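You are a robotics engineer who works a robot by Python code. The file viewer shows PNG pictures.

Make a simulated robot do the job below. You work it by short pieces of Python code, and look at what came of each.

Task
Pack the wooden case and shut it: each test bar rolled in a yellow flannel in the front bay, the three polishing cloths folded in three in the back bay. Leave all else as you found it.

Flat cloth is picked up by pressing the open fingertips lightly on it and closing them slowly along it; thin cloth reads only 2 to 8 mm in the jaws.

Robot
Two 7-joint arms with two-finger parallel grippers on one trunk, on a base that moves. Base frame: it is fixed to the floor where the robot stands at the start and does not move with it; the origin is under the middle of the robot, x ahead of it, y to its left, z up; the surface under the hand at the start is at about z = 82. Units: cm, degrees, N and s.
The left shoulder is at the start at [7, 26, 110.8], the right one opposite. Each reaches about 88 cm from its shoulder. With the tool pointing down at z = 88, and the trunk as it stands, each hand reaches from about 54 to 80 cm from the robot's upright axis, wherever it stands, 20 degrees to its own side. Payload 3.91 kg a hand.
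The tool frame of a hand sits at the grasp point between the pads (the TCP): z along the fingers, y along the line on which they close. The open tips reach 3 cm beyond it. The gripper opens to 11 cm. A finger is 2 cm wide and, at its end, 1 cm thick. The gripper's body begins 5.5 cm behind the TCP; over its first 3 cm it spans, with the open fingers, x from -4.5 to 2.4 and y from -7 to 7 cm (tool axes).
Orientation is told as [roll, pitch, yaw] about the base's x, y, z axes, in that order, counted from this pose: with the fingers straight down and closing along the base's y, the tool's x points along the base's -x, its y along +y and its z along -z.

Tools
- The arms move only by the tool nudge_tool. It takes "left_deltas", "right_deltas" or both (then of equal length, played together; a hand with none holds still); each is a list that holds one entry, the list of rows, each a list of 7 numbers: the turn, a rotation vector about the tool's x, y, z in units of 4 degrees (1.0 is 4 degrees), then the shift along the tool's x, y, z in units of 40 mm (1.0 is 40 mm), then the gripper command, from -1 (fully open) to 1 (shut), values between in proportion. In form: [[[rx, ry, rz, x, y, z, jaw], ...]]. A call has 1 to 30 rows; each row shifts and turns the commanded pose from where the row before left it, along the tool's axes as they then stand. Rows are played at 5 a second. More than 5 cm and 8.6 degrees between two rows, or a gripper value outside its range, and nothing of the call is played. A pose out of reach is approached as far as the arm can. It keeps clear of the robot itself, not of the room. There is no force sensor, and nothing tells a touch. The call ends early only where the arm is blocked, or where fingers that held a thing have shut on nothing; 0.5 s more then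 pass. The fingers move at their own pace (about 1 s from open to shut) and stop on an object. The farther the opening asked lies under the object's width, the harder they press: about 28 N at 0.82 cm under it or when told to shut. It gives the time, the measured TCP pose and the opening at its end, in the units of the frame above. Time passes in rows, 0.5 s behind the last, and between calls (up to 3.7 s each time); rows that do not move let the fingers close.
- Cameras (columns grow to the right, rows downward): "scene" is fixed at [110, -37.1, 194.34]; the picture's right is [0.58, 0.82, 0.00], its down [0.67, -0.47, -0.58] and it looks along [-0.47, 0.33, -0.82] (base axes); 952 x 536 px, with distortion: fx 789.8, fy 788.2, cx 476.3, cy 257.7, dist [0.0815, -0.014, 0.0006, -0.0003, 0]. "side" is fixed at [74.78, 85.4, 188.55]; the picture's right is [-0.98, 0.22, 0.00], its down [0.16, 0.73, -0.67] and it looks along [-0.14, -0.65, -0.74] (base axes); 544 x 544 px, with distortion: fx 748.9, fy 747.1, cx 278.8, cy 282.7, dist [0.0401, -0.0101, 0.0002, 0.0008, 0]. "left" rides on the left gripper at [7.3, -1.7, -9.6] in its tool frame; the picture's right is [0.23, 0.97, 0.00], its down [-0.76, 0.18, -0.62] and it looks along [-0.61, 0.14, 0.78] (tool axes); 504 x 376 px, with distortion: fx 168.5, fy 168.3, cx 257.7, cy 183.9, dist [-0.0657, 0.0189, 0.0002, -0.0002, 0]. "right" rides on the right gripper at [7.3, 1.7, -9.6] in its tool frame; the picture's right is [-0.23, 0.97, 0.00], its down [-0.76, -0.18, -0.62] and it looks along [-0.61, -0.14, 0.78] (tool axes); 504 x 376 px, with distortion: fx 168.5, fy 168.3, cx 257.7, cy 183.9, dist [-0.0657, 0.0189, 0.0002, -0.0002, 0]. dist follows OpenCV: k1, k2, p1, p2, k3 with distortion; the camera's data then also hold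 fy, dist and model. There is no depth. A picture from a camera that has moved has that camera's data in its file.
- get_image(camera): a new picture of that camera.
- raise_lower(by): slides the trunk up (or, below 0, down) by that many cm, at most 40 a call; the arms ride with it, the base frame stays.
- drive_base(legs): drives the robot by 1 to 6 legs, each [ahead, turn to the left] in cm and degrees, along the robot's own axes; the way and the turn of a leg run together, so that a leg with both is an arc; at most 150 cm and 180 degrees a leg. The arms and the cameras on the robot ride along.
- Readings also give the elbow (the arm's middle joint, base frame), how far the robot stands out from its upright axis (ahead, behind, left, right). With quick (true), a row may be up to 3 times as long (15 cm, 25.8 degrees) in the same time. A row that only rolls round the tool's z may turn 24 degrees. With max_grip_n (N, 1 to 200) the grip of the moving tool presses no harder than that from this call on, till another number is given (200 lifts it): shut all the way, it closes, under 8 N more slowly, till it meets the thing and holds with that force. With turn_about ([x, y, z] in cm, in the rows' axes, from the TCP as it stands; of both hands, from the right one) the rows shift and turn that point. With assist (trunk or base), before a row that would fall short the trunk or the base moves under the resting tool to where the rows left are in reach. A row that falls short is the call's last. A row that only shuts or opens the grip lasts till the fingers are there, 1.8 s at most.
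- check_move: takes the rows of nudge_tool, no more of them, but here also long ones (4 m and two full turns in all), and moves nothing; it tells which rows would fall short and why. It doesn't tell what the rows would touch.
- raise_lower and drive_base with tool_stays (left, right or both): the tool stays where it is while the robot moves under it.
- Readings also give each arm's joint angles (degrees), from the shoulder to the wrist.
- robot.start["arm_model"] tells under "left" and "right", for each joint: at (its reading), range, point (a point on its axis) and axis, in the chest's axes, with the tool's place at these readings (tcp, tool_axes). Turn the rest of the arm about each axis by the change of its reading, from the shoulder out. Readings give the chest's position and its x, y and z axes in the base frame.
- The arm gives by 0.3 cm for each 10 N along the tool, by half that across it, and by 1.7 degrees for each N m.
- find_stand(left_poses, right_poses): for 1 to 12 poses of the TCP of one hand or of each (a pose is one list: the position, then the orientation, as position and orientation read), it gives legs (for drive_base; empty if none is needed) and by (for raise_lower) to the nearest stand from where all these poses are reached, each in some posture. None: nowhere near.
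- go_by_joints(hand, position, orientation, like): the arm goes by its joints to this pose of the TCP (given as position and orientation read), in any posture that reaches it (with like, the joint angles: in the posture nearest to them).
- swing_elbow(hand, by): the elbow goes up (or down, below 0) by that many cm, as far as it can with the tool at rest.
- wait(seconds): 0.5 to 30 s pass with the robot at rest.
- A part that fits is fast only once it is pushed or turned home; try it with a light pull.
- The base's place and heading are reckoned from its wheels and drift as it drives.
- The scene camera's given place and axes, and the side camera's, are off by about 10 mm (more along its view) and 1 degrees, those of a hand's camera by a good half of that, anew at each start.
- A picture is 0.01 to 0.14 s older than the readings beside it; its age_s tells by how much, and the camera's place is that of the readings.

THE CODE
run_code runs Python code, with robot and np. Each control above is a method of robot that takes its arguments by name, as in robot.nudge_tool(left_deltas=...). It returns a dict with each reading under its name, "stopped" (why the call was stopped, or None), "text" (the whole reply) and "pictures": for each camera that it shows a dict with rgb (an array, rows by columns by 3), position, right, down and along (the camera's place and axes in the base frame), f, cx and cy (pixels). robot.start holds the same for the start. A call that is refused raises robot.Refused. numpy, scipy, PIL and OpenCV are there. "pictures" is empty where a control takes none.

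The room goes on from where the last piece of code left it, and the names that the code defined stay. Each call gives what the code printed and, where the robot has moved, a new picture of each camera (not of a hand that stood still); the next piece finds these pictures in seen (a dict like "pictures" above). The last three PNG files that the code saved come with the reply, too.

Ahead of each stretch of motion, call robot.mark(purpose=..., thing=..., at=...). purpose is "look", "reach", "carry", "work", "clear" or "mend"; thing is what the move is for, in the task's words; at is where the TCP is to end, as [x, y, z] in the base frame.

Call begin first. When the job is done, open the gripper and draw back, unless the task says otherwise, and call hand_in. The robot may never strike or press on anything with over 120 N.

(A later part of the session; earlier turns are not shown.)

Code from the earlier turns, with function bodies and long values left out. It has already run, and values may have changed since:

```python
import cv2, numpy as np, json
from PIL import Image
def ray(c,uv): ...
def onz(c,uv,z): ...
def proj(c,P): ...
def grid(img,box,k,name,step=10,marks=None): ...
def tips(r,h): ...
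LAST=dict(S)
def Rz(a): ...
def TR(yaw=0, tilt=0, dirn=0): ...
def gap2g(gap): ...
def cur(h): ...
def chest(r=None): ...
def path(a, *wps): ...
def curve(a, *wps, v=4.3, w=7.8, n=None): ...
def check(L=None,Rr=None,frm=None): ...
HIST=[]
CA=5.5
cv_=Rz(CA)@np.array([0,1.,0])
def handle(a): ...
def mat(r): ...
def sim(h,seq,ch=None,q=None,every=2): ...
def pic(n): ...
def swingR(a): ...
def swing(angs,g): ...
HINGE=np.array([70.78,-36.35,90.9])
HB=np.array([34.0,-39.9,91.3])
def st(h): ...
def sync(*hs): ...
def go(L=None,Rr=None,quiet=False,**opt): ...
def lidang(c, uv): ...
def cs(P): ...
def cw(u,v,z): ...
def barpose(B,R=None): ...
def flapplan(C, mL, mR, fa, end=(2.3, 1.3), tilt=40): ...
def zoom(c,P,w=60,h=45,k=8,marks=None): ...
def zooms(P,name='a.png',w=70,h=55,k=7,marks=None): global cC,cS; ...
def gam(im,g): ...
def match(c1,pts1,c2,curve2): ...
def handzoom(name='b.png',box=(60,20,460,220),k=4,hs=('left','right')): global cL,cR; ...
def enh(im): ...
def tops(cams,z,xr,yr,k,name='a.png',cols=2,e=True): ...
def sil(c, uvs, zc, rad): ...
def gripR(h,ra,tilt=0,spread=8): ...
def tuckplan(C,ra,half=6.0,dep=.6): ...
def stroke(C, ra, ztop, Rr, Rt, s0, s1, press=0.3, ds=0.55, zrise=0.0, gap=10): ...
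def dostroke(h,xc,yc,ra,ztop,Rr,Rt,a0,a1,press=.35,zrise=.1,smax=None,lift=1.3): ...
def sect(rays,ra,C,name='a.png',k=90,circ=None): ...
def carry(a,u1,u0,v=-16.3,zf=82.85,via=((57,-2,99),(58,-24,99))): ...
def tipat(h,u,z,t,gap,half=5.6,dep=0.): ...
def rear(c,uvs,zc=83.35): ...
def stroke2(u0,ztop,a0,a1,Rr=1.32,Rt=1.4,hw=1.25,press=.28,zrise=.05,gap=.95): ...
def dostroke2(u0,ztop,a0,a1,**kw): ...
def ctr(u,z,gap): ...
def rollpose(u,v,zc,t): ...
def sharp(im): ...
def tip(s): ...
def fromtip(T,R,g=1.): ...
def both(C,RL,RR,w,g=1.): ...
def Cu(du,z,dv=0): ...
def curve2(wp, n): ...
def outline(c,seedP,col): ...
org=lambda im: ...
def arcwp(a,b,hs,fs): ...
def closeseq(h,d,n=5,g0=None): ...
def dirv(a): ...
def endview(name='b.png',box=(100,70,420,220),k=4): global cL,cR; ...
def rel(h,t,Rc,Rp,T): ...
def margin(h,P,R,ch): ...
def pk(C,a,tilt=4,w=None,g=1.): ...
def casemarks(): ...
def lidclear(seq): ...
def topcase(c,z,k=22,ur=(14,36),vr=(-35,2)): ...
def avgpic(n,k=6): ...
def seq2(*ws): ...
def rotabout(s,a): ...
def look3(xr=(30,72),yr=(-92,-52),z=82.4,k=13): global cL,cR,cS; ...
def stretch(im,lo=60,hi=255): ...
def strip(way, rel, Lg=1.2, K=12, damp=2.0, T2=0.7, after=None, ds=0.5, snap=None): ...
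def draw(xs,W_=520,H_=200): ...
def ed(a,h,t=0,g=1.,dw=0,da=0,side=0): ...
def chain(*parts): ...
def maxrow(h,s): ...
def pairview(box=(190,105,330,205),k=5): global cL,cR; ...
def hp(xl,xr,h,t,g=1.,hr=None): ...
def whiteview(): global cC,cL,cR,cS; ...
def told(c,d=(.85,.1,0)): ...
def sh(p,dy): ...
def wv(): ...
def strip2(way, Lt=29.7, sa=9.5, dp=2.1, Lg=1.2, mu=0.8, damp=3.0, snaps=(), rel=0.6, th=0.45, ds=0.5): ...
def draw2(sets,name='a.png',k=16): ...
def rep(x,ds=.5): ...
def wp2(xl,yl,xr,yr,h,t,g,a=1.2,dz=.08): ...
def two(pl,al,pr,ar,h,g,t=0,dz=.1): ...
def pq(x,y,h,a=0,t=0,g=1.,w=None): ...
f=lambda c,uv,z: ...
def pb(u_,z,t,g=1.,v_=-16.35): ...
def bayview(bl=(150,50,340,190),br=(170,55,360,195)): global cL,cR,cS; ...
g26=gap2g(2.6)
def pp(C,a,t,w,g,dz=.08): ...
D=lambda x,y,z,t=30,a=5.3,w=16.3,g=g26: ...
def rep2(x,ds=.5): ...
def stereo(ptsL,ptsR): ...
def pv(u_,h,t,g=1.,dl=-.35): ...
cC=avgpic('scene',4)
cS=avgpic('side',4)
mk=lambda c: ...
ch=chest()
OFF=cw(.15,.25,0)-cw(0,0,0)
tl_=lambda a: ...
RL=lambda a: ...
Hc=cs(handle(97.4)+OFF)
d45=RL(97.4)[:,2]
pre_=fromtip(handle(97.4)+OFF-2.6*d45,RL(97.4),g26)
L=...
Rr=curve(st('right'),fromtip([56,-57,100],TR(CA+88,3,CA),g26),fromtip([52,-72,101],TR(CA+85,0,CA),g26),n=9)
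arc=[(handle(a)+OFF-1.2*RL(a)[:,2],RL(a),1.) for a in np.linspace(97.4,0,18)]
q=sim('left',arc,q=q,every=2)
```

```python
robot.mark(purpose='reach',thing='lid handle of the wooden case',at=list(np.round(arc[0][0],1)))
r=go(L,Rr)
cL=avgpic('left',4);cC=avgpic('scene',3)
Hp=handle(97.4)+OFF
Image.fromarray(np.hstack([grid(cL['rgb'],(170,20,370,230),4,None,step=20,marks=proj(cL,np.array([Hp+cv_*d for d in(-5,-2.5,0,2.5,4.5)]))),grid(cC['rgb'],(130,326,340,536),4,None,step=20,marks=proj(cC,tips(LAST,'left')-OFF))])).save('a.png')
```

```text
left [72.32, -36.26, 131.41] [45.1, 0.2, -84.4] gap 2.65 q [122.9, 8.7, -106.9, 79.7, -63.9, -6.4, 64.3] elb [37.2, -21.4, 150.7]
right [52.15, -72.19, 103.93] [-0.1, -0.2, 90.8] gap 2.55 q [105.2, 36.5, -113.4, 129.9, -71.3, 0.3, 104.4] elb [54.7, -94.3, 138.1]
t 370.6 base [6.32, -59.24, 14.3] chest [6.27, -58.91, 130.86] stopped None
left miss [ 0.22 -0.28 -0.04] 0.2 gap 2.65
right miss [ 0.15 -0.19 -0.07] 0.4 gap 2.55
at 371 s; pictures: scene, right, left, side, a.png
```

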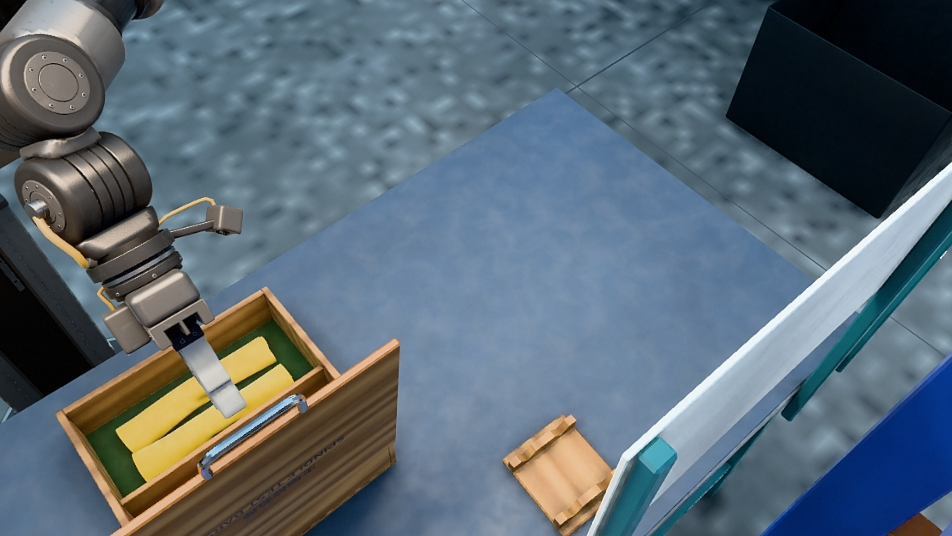

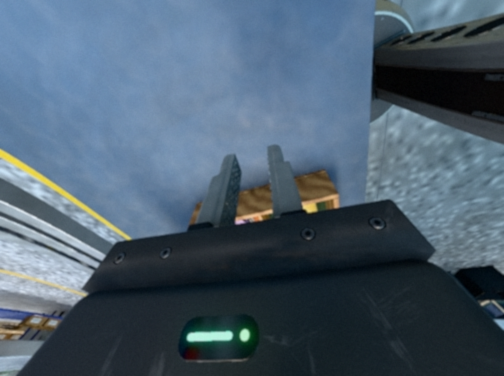

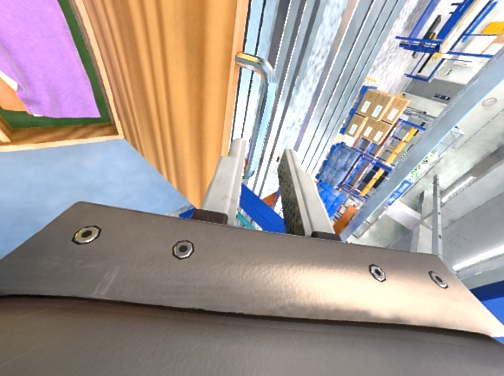

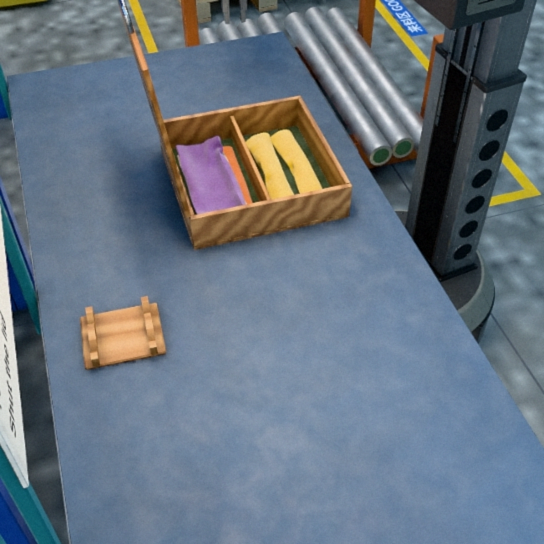

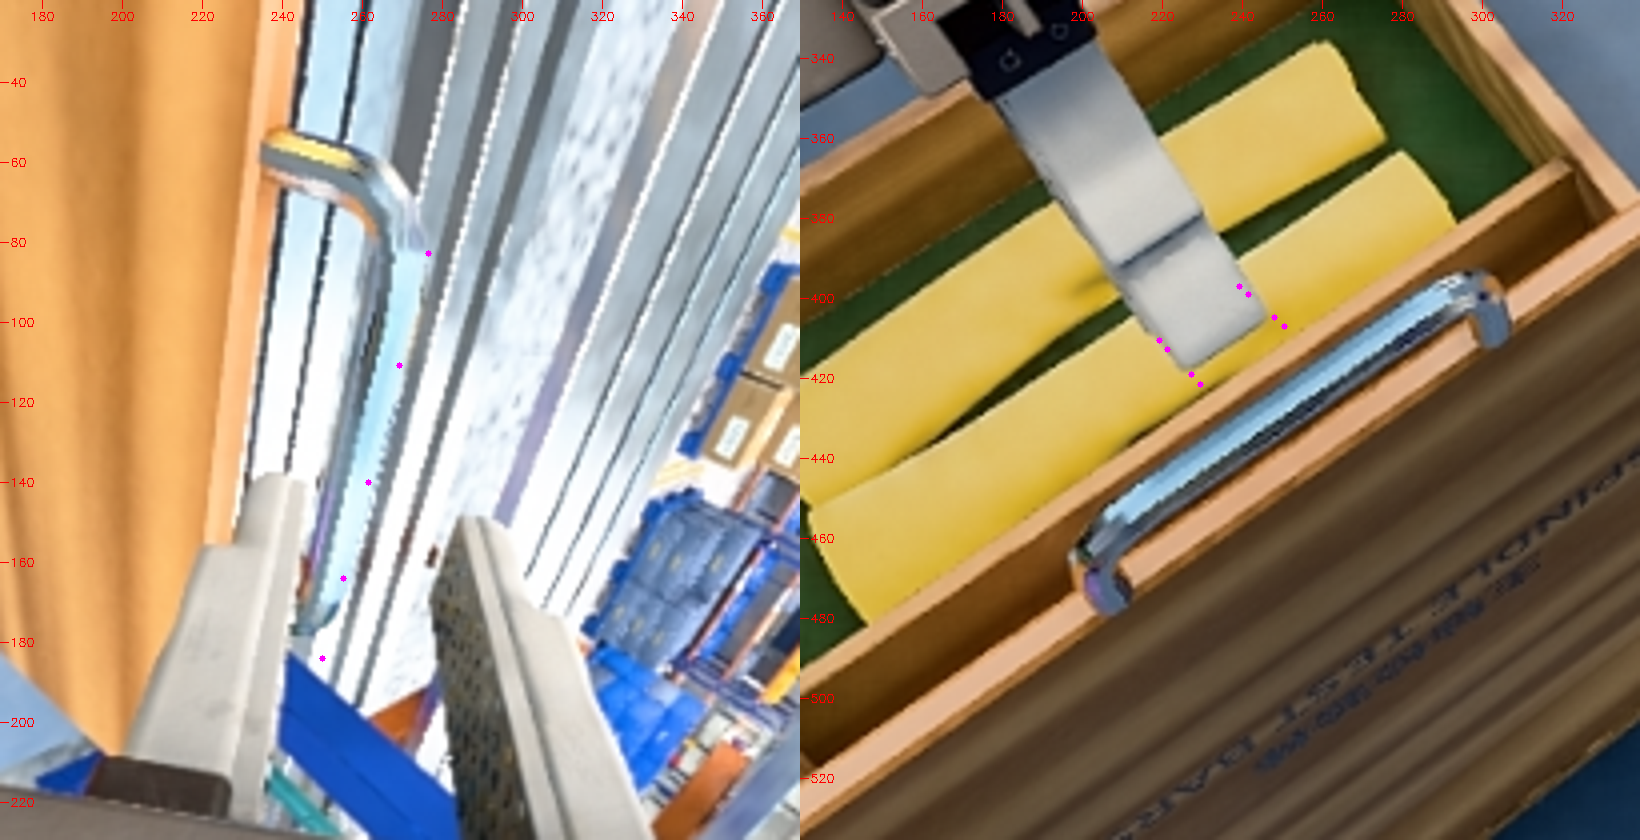

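```python
def uzline(c,uv):
    d=ray(c,uv)[0]@Rz(CA);p=cs(np.array(c['position'],float));return p[[0,2]],d[[0,2]]/np.linalg.norm(d[[0,2]])
def meet(ls):
    A=np.zeros((2,2));b=np.zeros(2)
    for p,d in ls: M=np.eye(2)-np.outer(d,d);A+=M;b+=M@p
    return np.linalg.solve(A,b)
# scene offset from the far finger's tip edge
T=cs(tips(LAST,'left'));print(T.round(2))
p,d=uzline(cC,(236,411.5));n=np.array([-d[1],d[0]]);e=(T[[5,7]].mean(0)[[0,2]]-p)@n;e2=(T[[4,6]].mean(0)[[0,2]]-p)@n;print('scene ray offset',e,e2,n)
for sh_ in(e,e2):
  for uvL in((270.5,88),(262.5,120),(253.5,158)):
    p2,d2=uzline(cC,(252,429.5));print(meet([uzline(cL,uvL),(p2+n*sh_,d2)]).round(2),end=' ')
  print()
print('lid edge',meet([uzline(cL,(232.5,100)),(lambda pd:(pd[0]+n*e,pd[1]))(uzline(cC,(255,442)))]).round(2))
Rl=cur('left')[1];print('tool y of bar',[( (onz(cL,[uv],127.0)[0]-cur('left')[0])@Rl).round(2) for uv in((262.5,120),)])
print('hinge told',cs(HINGE+OFF),'radius',np.linalg.norm((HB-HINGE)))
```

```text
[[ 35.74 -17.43 128.35]
 [ 35.03 -17.43 127.64]
 [ 35.74 -15.43 128.36]
 [ 35.03 -15.43 127.65]
 [ 37.61 -17.43 130.23]
 [ 38.32 -17.43 130.94]
 [ 37.61 -15.43 130.23]
 [ 38.31 -15.43 130.94]]
scene ray offset 0.537322615758595 0.2553449514764128 [ 0.88 -0.48]
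[ 38.52 126.87] [ 38.52 126.87] [ 38.54 126.9 ] 
[ 38.3  127.06] [ 38.3  127.05] [ 38.32 127.08] 
lid edge [ 37.98 123.33]
tool y of bar [array([ 1.86, -0.43,  5.82])]
hinge told [ 33.16 -16.13  90.9 ] radius 36.95309053381057
at 371 s; pictures: none, as the robot has not moved
```

```python
sync('left')
bar=cw(38.4,-16.3,127.1)
G=(bar-1.4*d45,RL(97.4),gap2g(2.3))
L=path(st('left'),(G[0],G[1],G[2],4),(None,None,1.,1))
r=go(L,None,max_grip_n=20)
print(cs(cur('left')[0]),cs(G[0]))
cL=avgpic('left',3);cC=avgpic('scene',3)
Image.fromarray(np.hstack([grid(cL['rgb'],(170,20,370,230),4,None,step=20),grid(cC['rgb'],(150,326,420,536),4,None,step=20)])).save('a.png')
```

```text
left [75.12, -35.88, 128.11] [44.7, -0.2, -84.4] gap 0.99 q [118.4, 7.0, -108.5, 73.6, -60.3, -7.2, 60.4] elb [39.0, -22.1, 148.0]
right [52.14, -72.21, 103.93] [-0.1, -0.2, 90.7] gap 2.55 q [105.2, 36.5, -113.4, 129.8, -71.3, 0.2, 104.3] elb [54.7, -94.4, 138.1]
t 373.2 base [6.32, -59.24, 14.3] chest [6.24, -58.93, 130.86] stopped None
left miss [-0.04 -0.04  0.02] 0.4 gap 0.99
[ 37.37 -16.33 128.11] [ 37.41 -16.3  128.09]
at 373 s; pictures: scene, left, side, a.png
```

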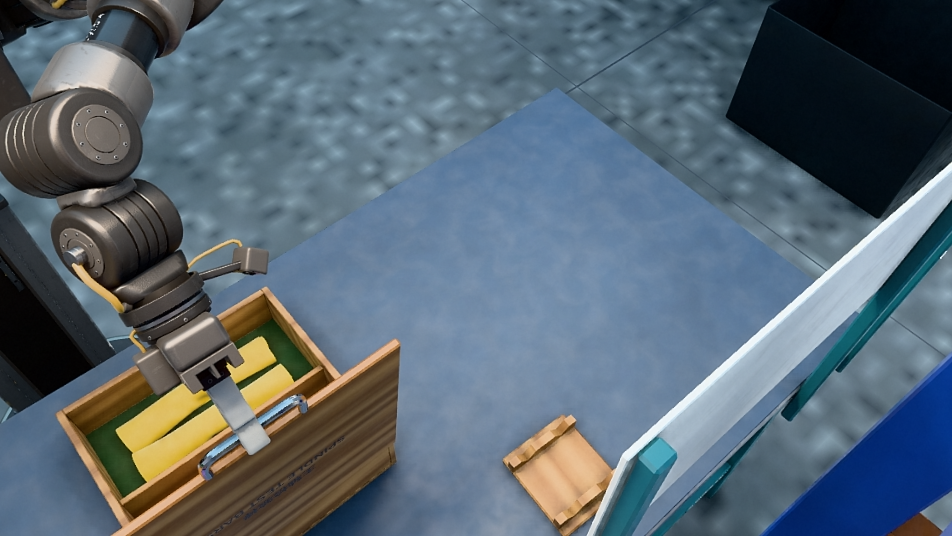

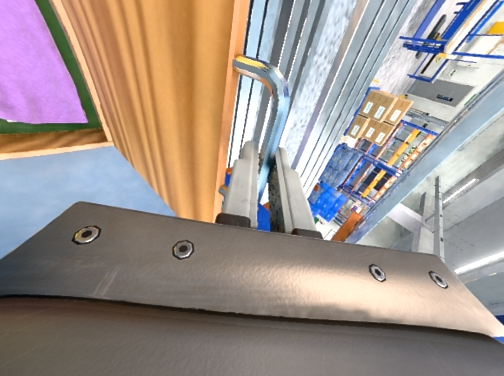

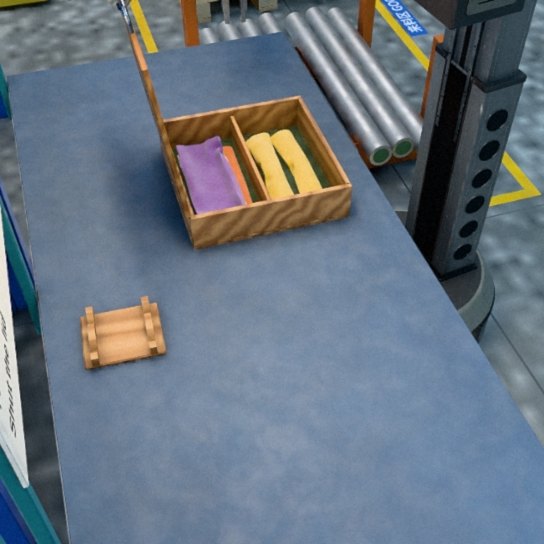

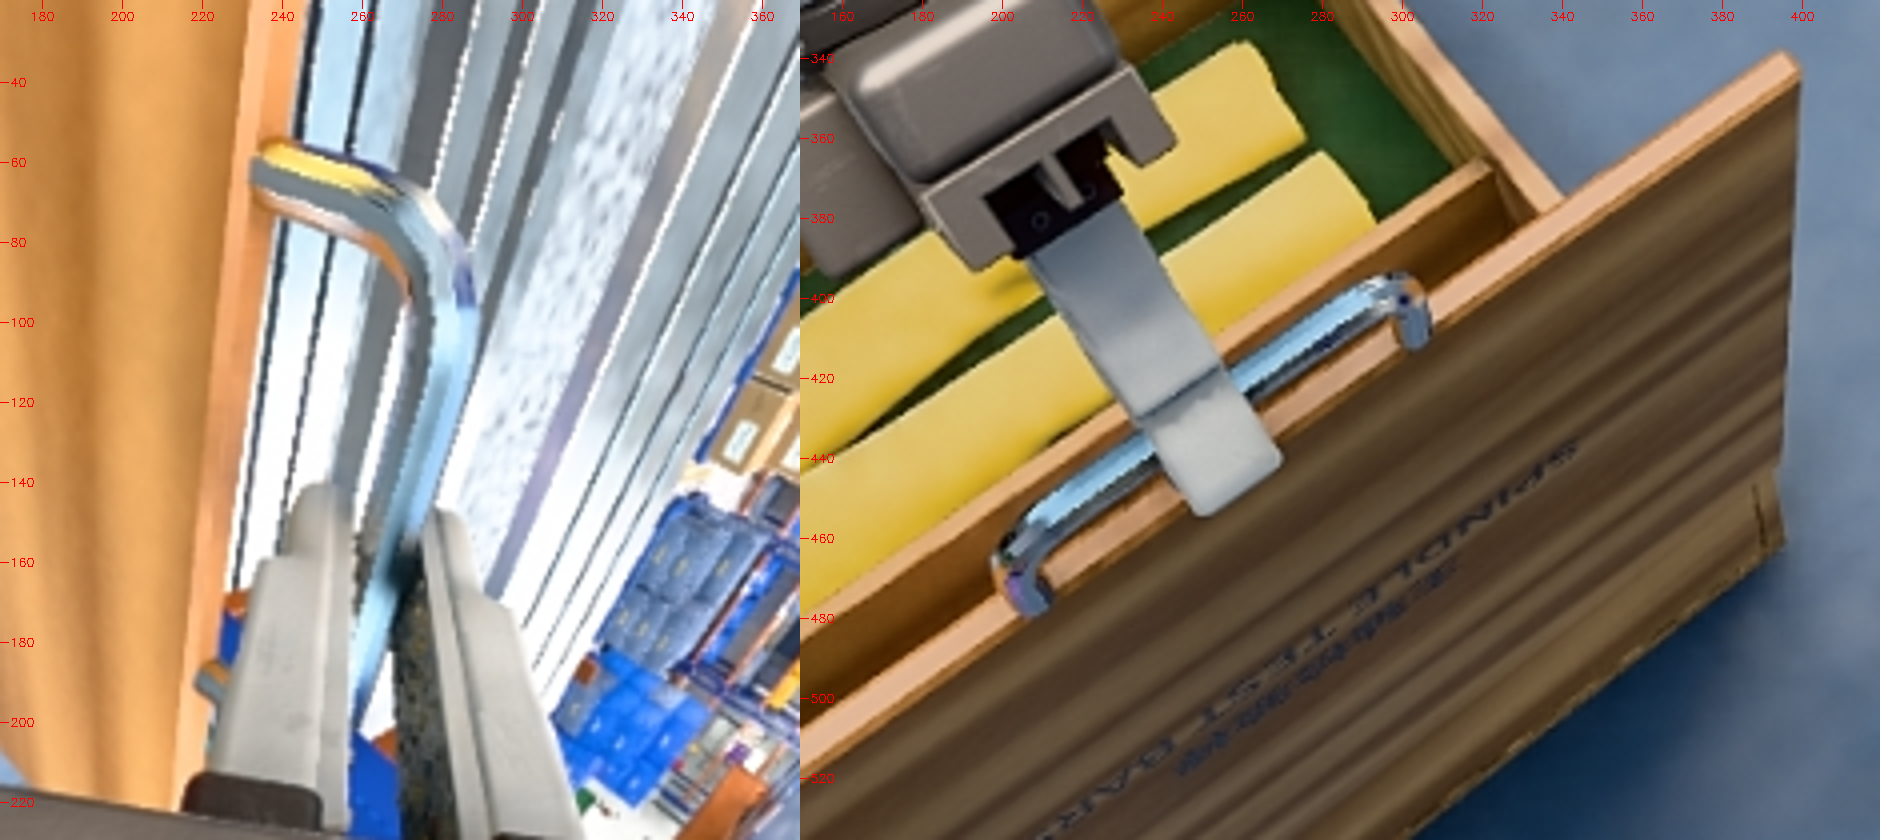

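```python
def lidpose(ph,g=1.,off=1.4):
    rad=np.interp(ph,[0,98.2],[36.72,36.57]);a=np.radians(ph);R=RL(np.clip((ph-.6)*97.4/97.6,0,97.4))
    return (cw(33.2-rad*np.cos(a),-16.3,90.9+rad*np.sin(a))-off*R[:,2],R,g)
print(lidpose(98.2)[0],G[0])
phs=[96.5,93,88,82.5,77,71.5,66,60.5,55,49.5,44,38.5,33,27.5,22,17,12.5,8.5,5.3,3,1.5,.6]
L=[lidpose(p) for p in phs]
print(maxrow('left',L));r=check(L,None)
if 'every row' in r['text']:
    robot.mark(purpose='work',thing='lid of the wooden case',at=list(np.round(L[-1][0],1)))
    r=go(L,None)
    cL=avgpic('left',3);cC=avgpic('scene',3);cS=avgpic('side',4)
    Image.fromarray(np.hstack([grid(cS['rgb'],(150,80,370,260),5,None,step=20),grid(cL['rgb'],(130,0,430,300),3,None,step=20)])).save('a.png')
```

```text
[ 75.17 -35.84 128.09] [ 75.16 -35.84 128.09]
(np.float64(5.1), np.float64(3.5))
every row is in reach
left [35.12, -39.8, 93.19] [-9.5, -0.1, -84.2] gap 0.99 q [91.3, 10.5, -120.3, 124.9, -61.8, -6.4, 101.6] elb [42.2, -18.6, 130.1]
right [52.32, -72.27, 103.86] [-0.1, -0.2, 90.7] gap 2.55 q [105.3, 36.5, -113.3, 129.8, -71.3, 0.4, 104.3] elb [54.7, -94.4, 138.1]
t 378.2 base [6.33, -59.24, 14.3] chest [6.43, -58.98, 130.79] stopped None
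left miss [ 0.46 -0.06  0.53] 0.6 gap 0.99
at 378 s; pictures: scene, left, side, a.png
```

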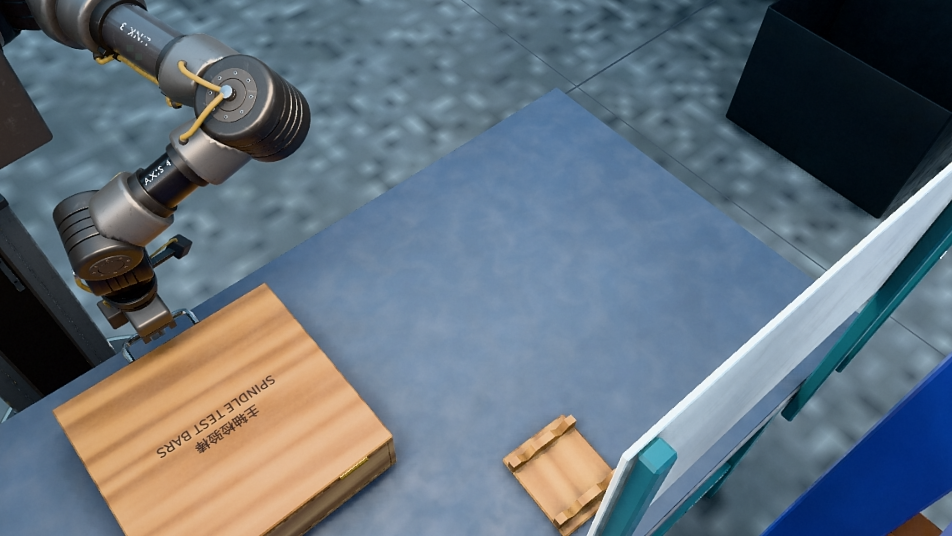

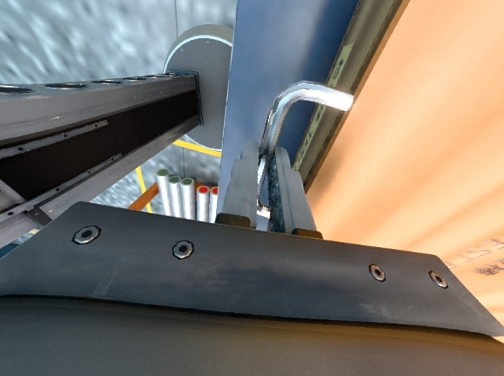

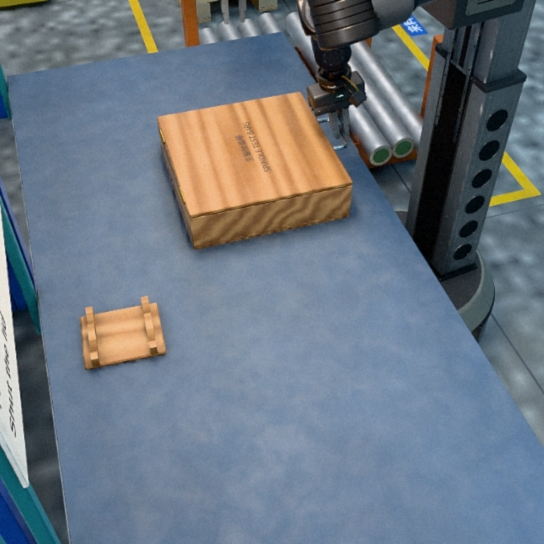

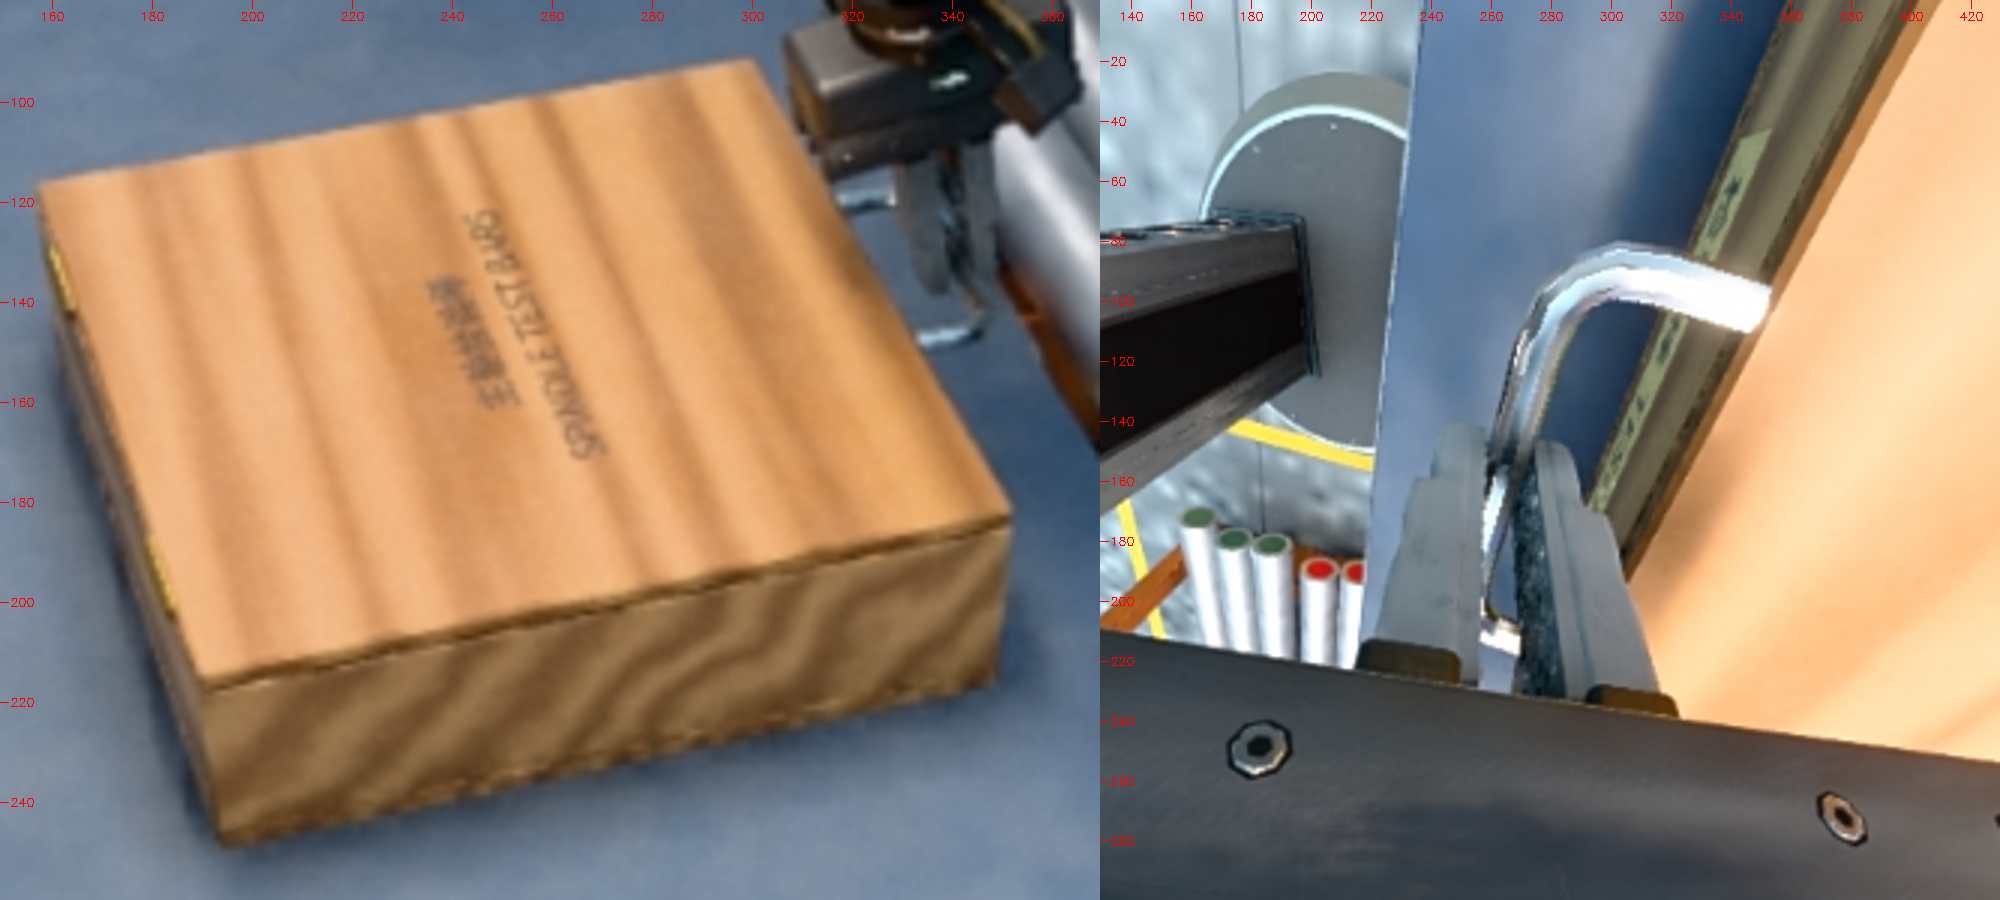

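```python
P,R=cur('left');g3=gap2g(3.0)
L=path(st('left'),(P+[0,0,-.1],None,g3,2),(P-R[:,2]*4,None,g3,2))
L+=curve(L[-1],(P+[2,2,11],TR(CA-90,-7,CA),gap2g(6)),(P+[6,6,17],TR(CA-90,-4,CA),-1.),n=5)
Rr=path(st('right'),(None,None,g26,4),(None,None,-1.,5))
print(maxrow('left',L));r=check(L,Rr)
robot.mark(purpose='clear',thing='lid handle of the wooden case',at=list(np.round(L[-1][0],1)))
r=go(L,Rr,max_grip_n=200)
cC=avgpic('scene',6);cS=avgpic('side',6)
a0=robot.start['pictures']['side']['rgb'];b0=robot.start['pictures']['scene']['rgb']
Image.fromarray(np.hstack([grid(a0,(150,80,370,260),4,None,step=20),grid(cS['rgb'],(150,80,370,260),4,None,step=20)])).save('a.png')
Image.fromarray(np.hstack([grid(b0,(40,260,420,536),2,None,step=40),grid(cC['rgb'],(40,260,420,536),2,None,step=40)])).save('b.png')
Image.fromarray(np.hstack([grid(a0,(290,165,360,225),12,None),grid(cS['rgb'],(290,165,360,225),12,None)])).save('c.png')
```

```text
(np.float64(1.3), np.float64(3.2))
every row is in reach
left [40.9, -33.8, 110.3] [-4.2, 0.2, -84.7] gap 10.97 q [115.4, 22.6, -111.5, 128.6, -66.6, 15.6, 95.1] elb [35.8, -12.4, 145.2]
right [52.07, -72.15, 103.96] [-0.1, -0.2, 90.8] gap 10.97 q [105.3, 36.4, -113.2, 129.9, -71.3, 0.5, 104.5] elb [54.7, -94.3, 138.1]
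t 381.3 base [6.32, -59.24, 14.3] chest [6.24, -58.93, 130.78] stopped None
left miss [-0.22  0.    0.11] 0.3 gap 10.97
right miss [ 0.07 -0.15 -0.04] 0.4 gap 10.97
at 381 s; pictures: scene, right, left, side, a.png, b.png, c.png
```

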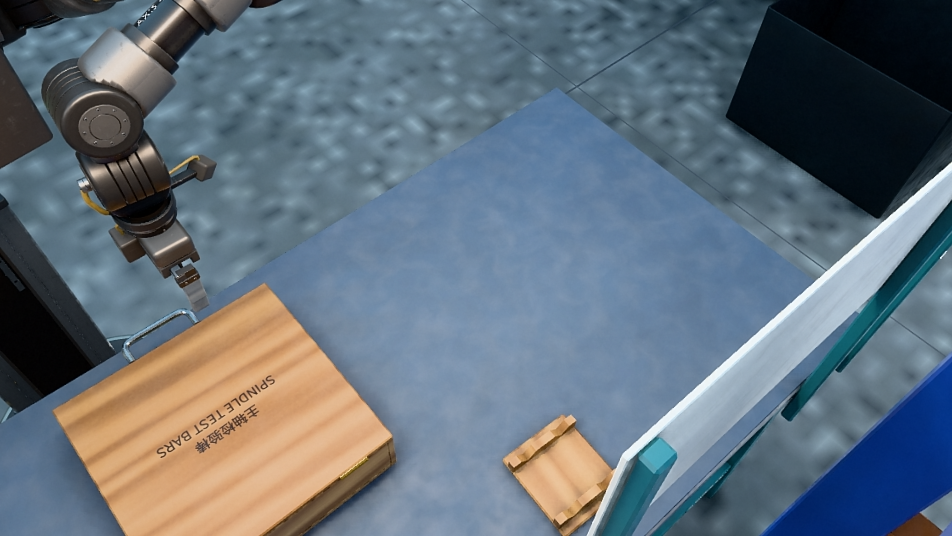

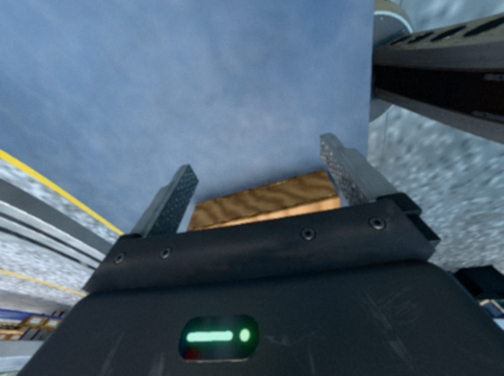

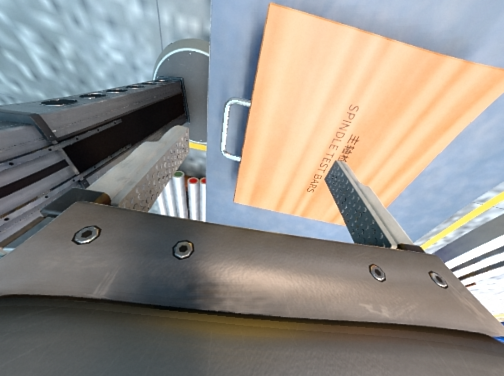

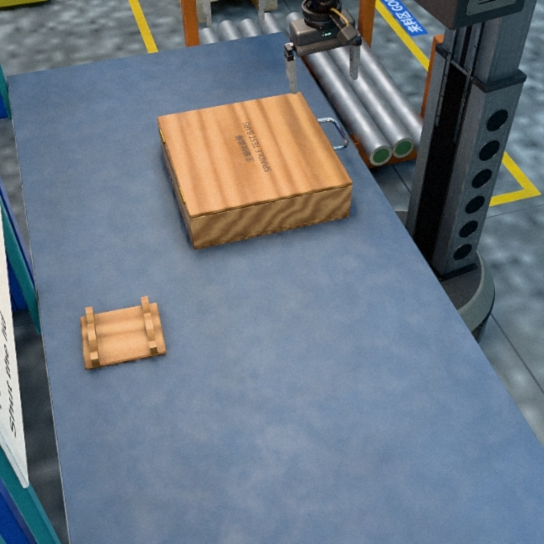

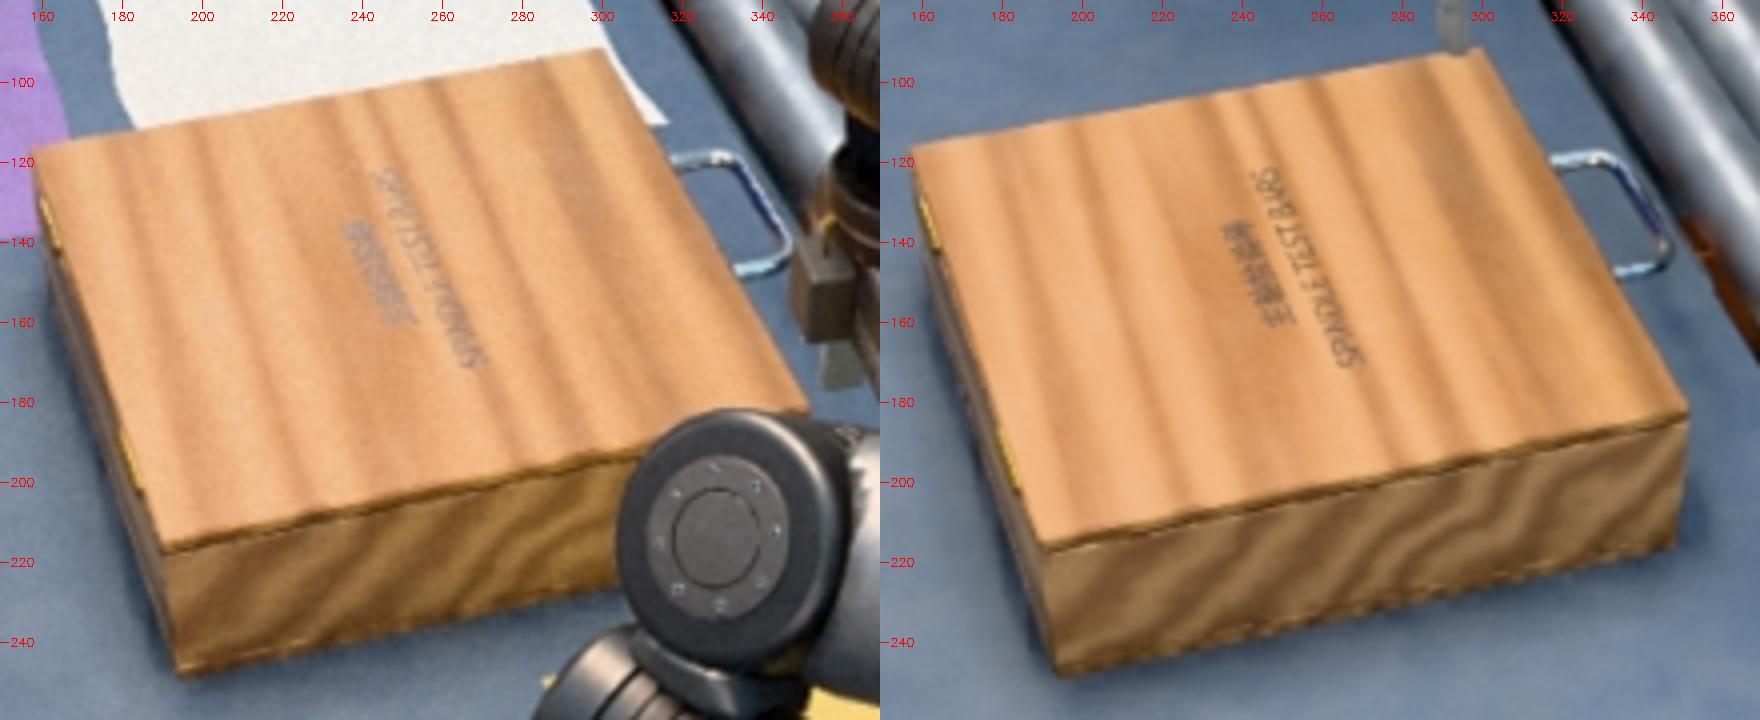

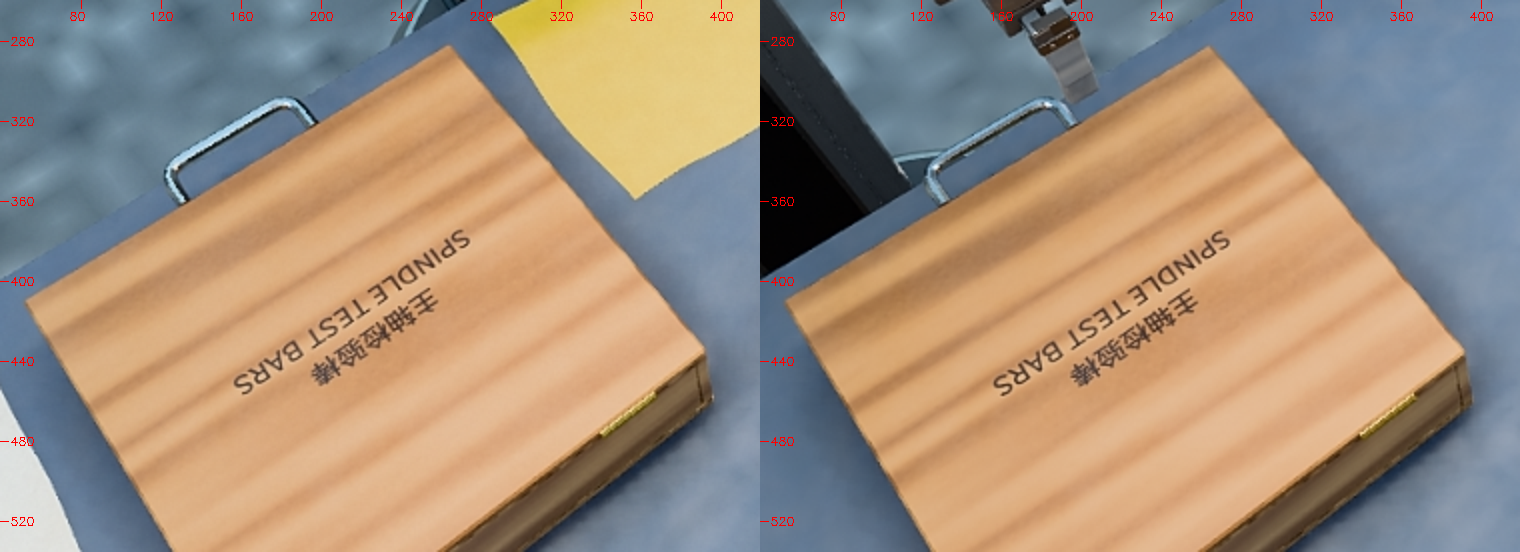

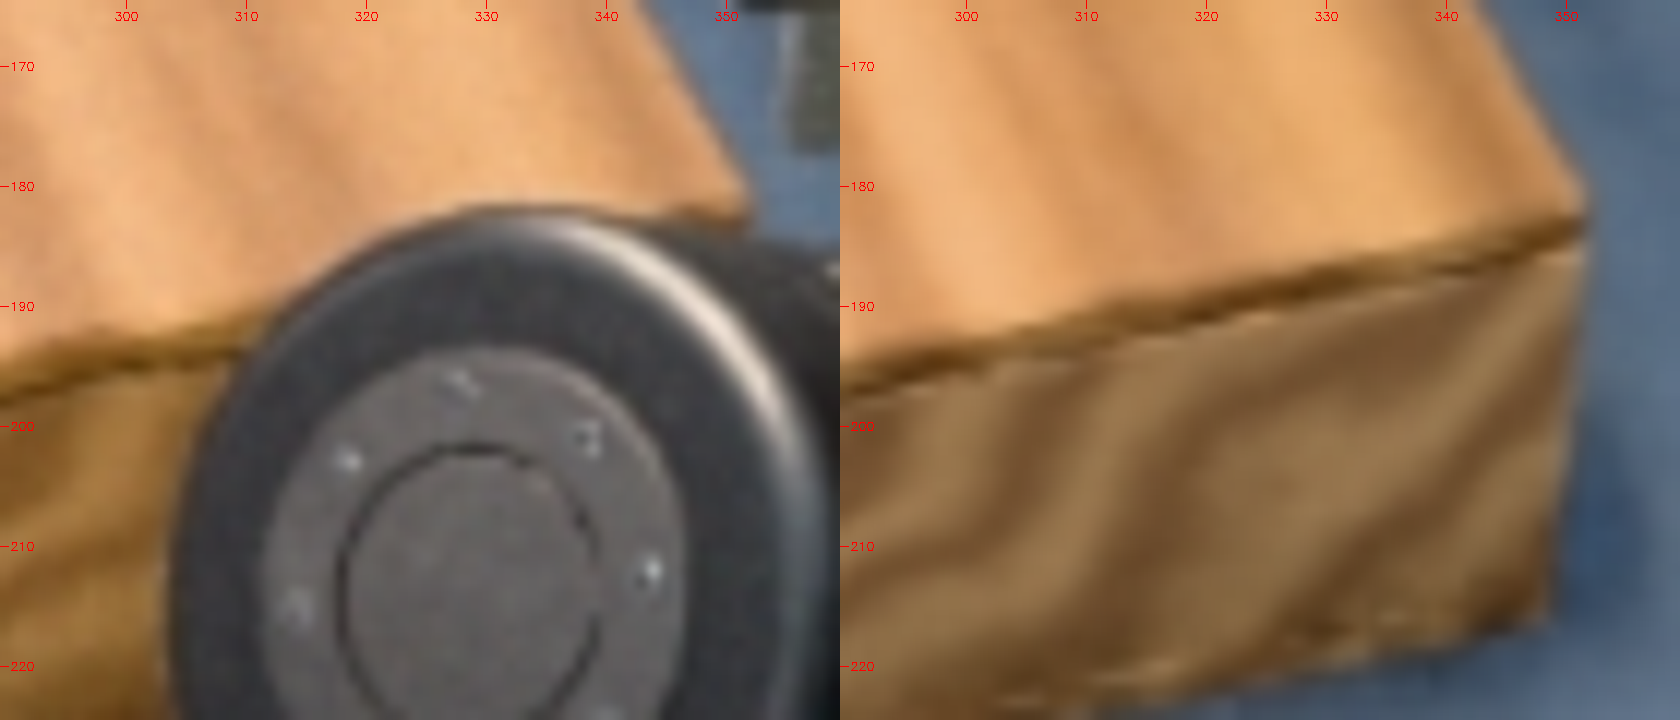

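Request:
hand_in()

```text
Handed in.
```

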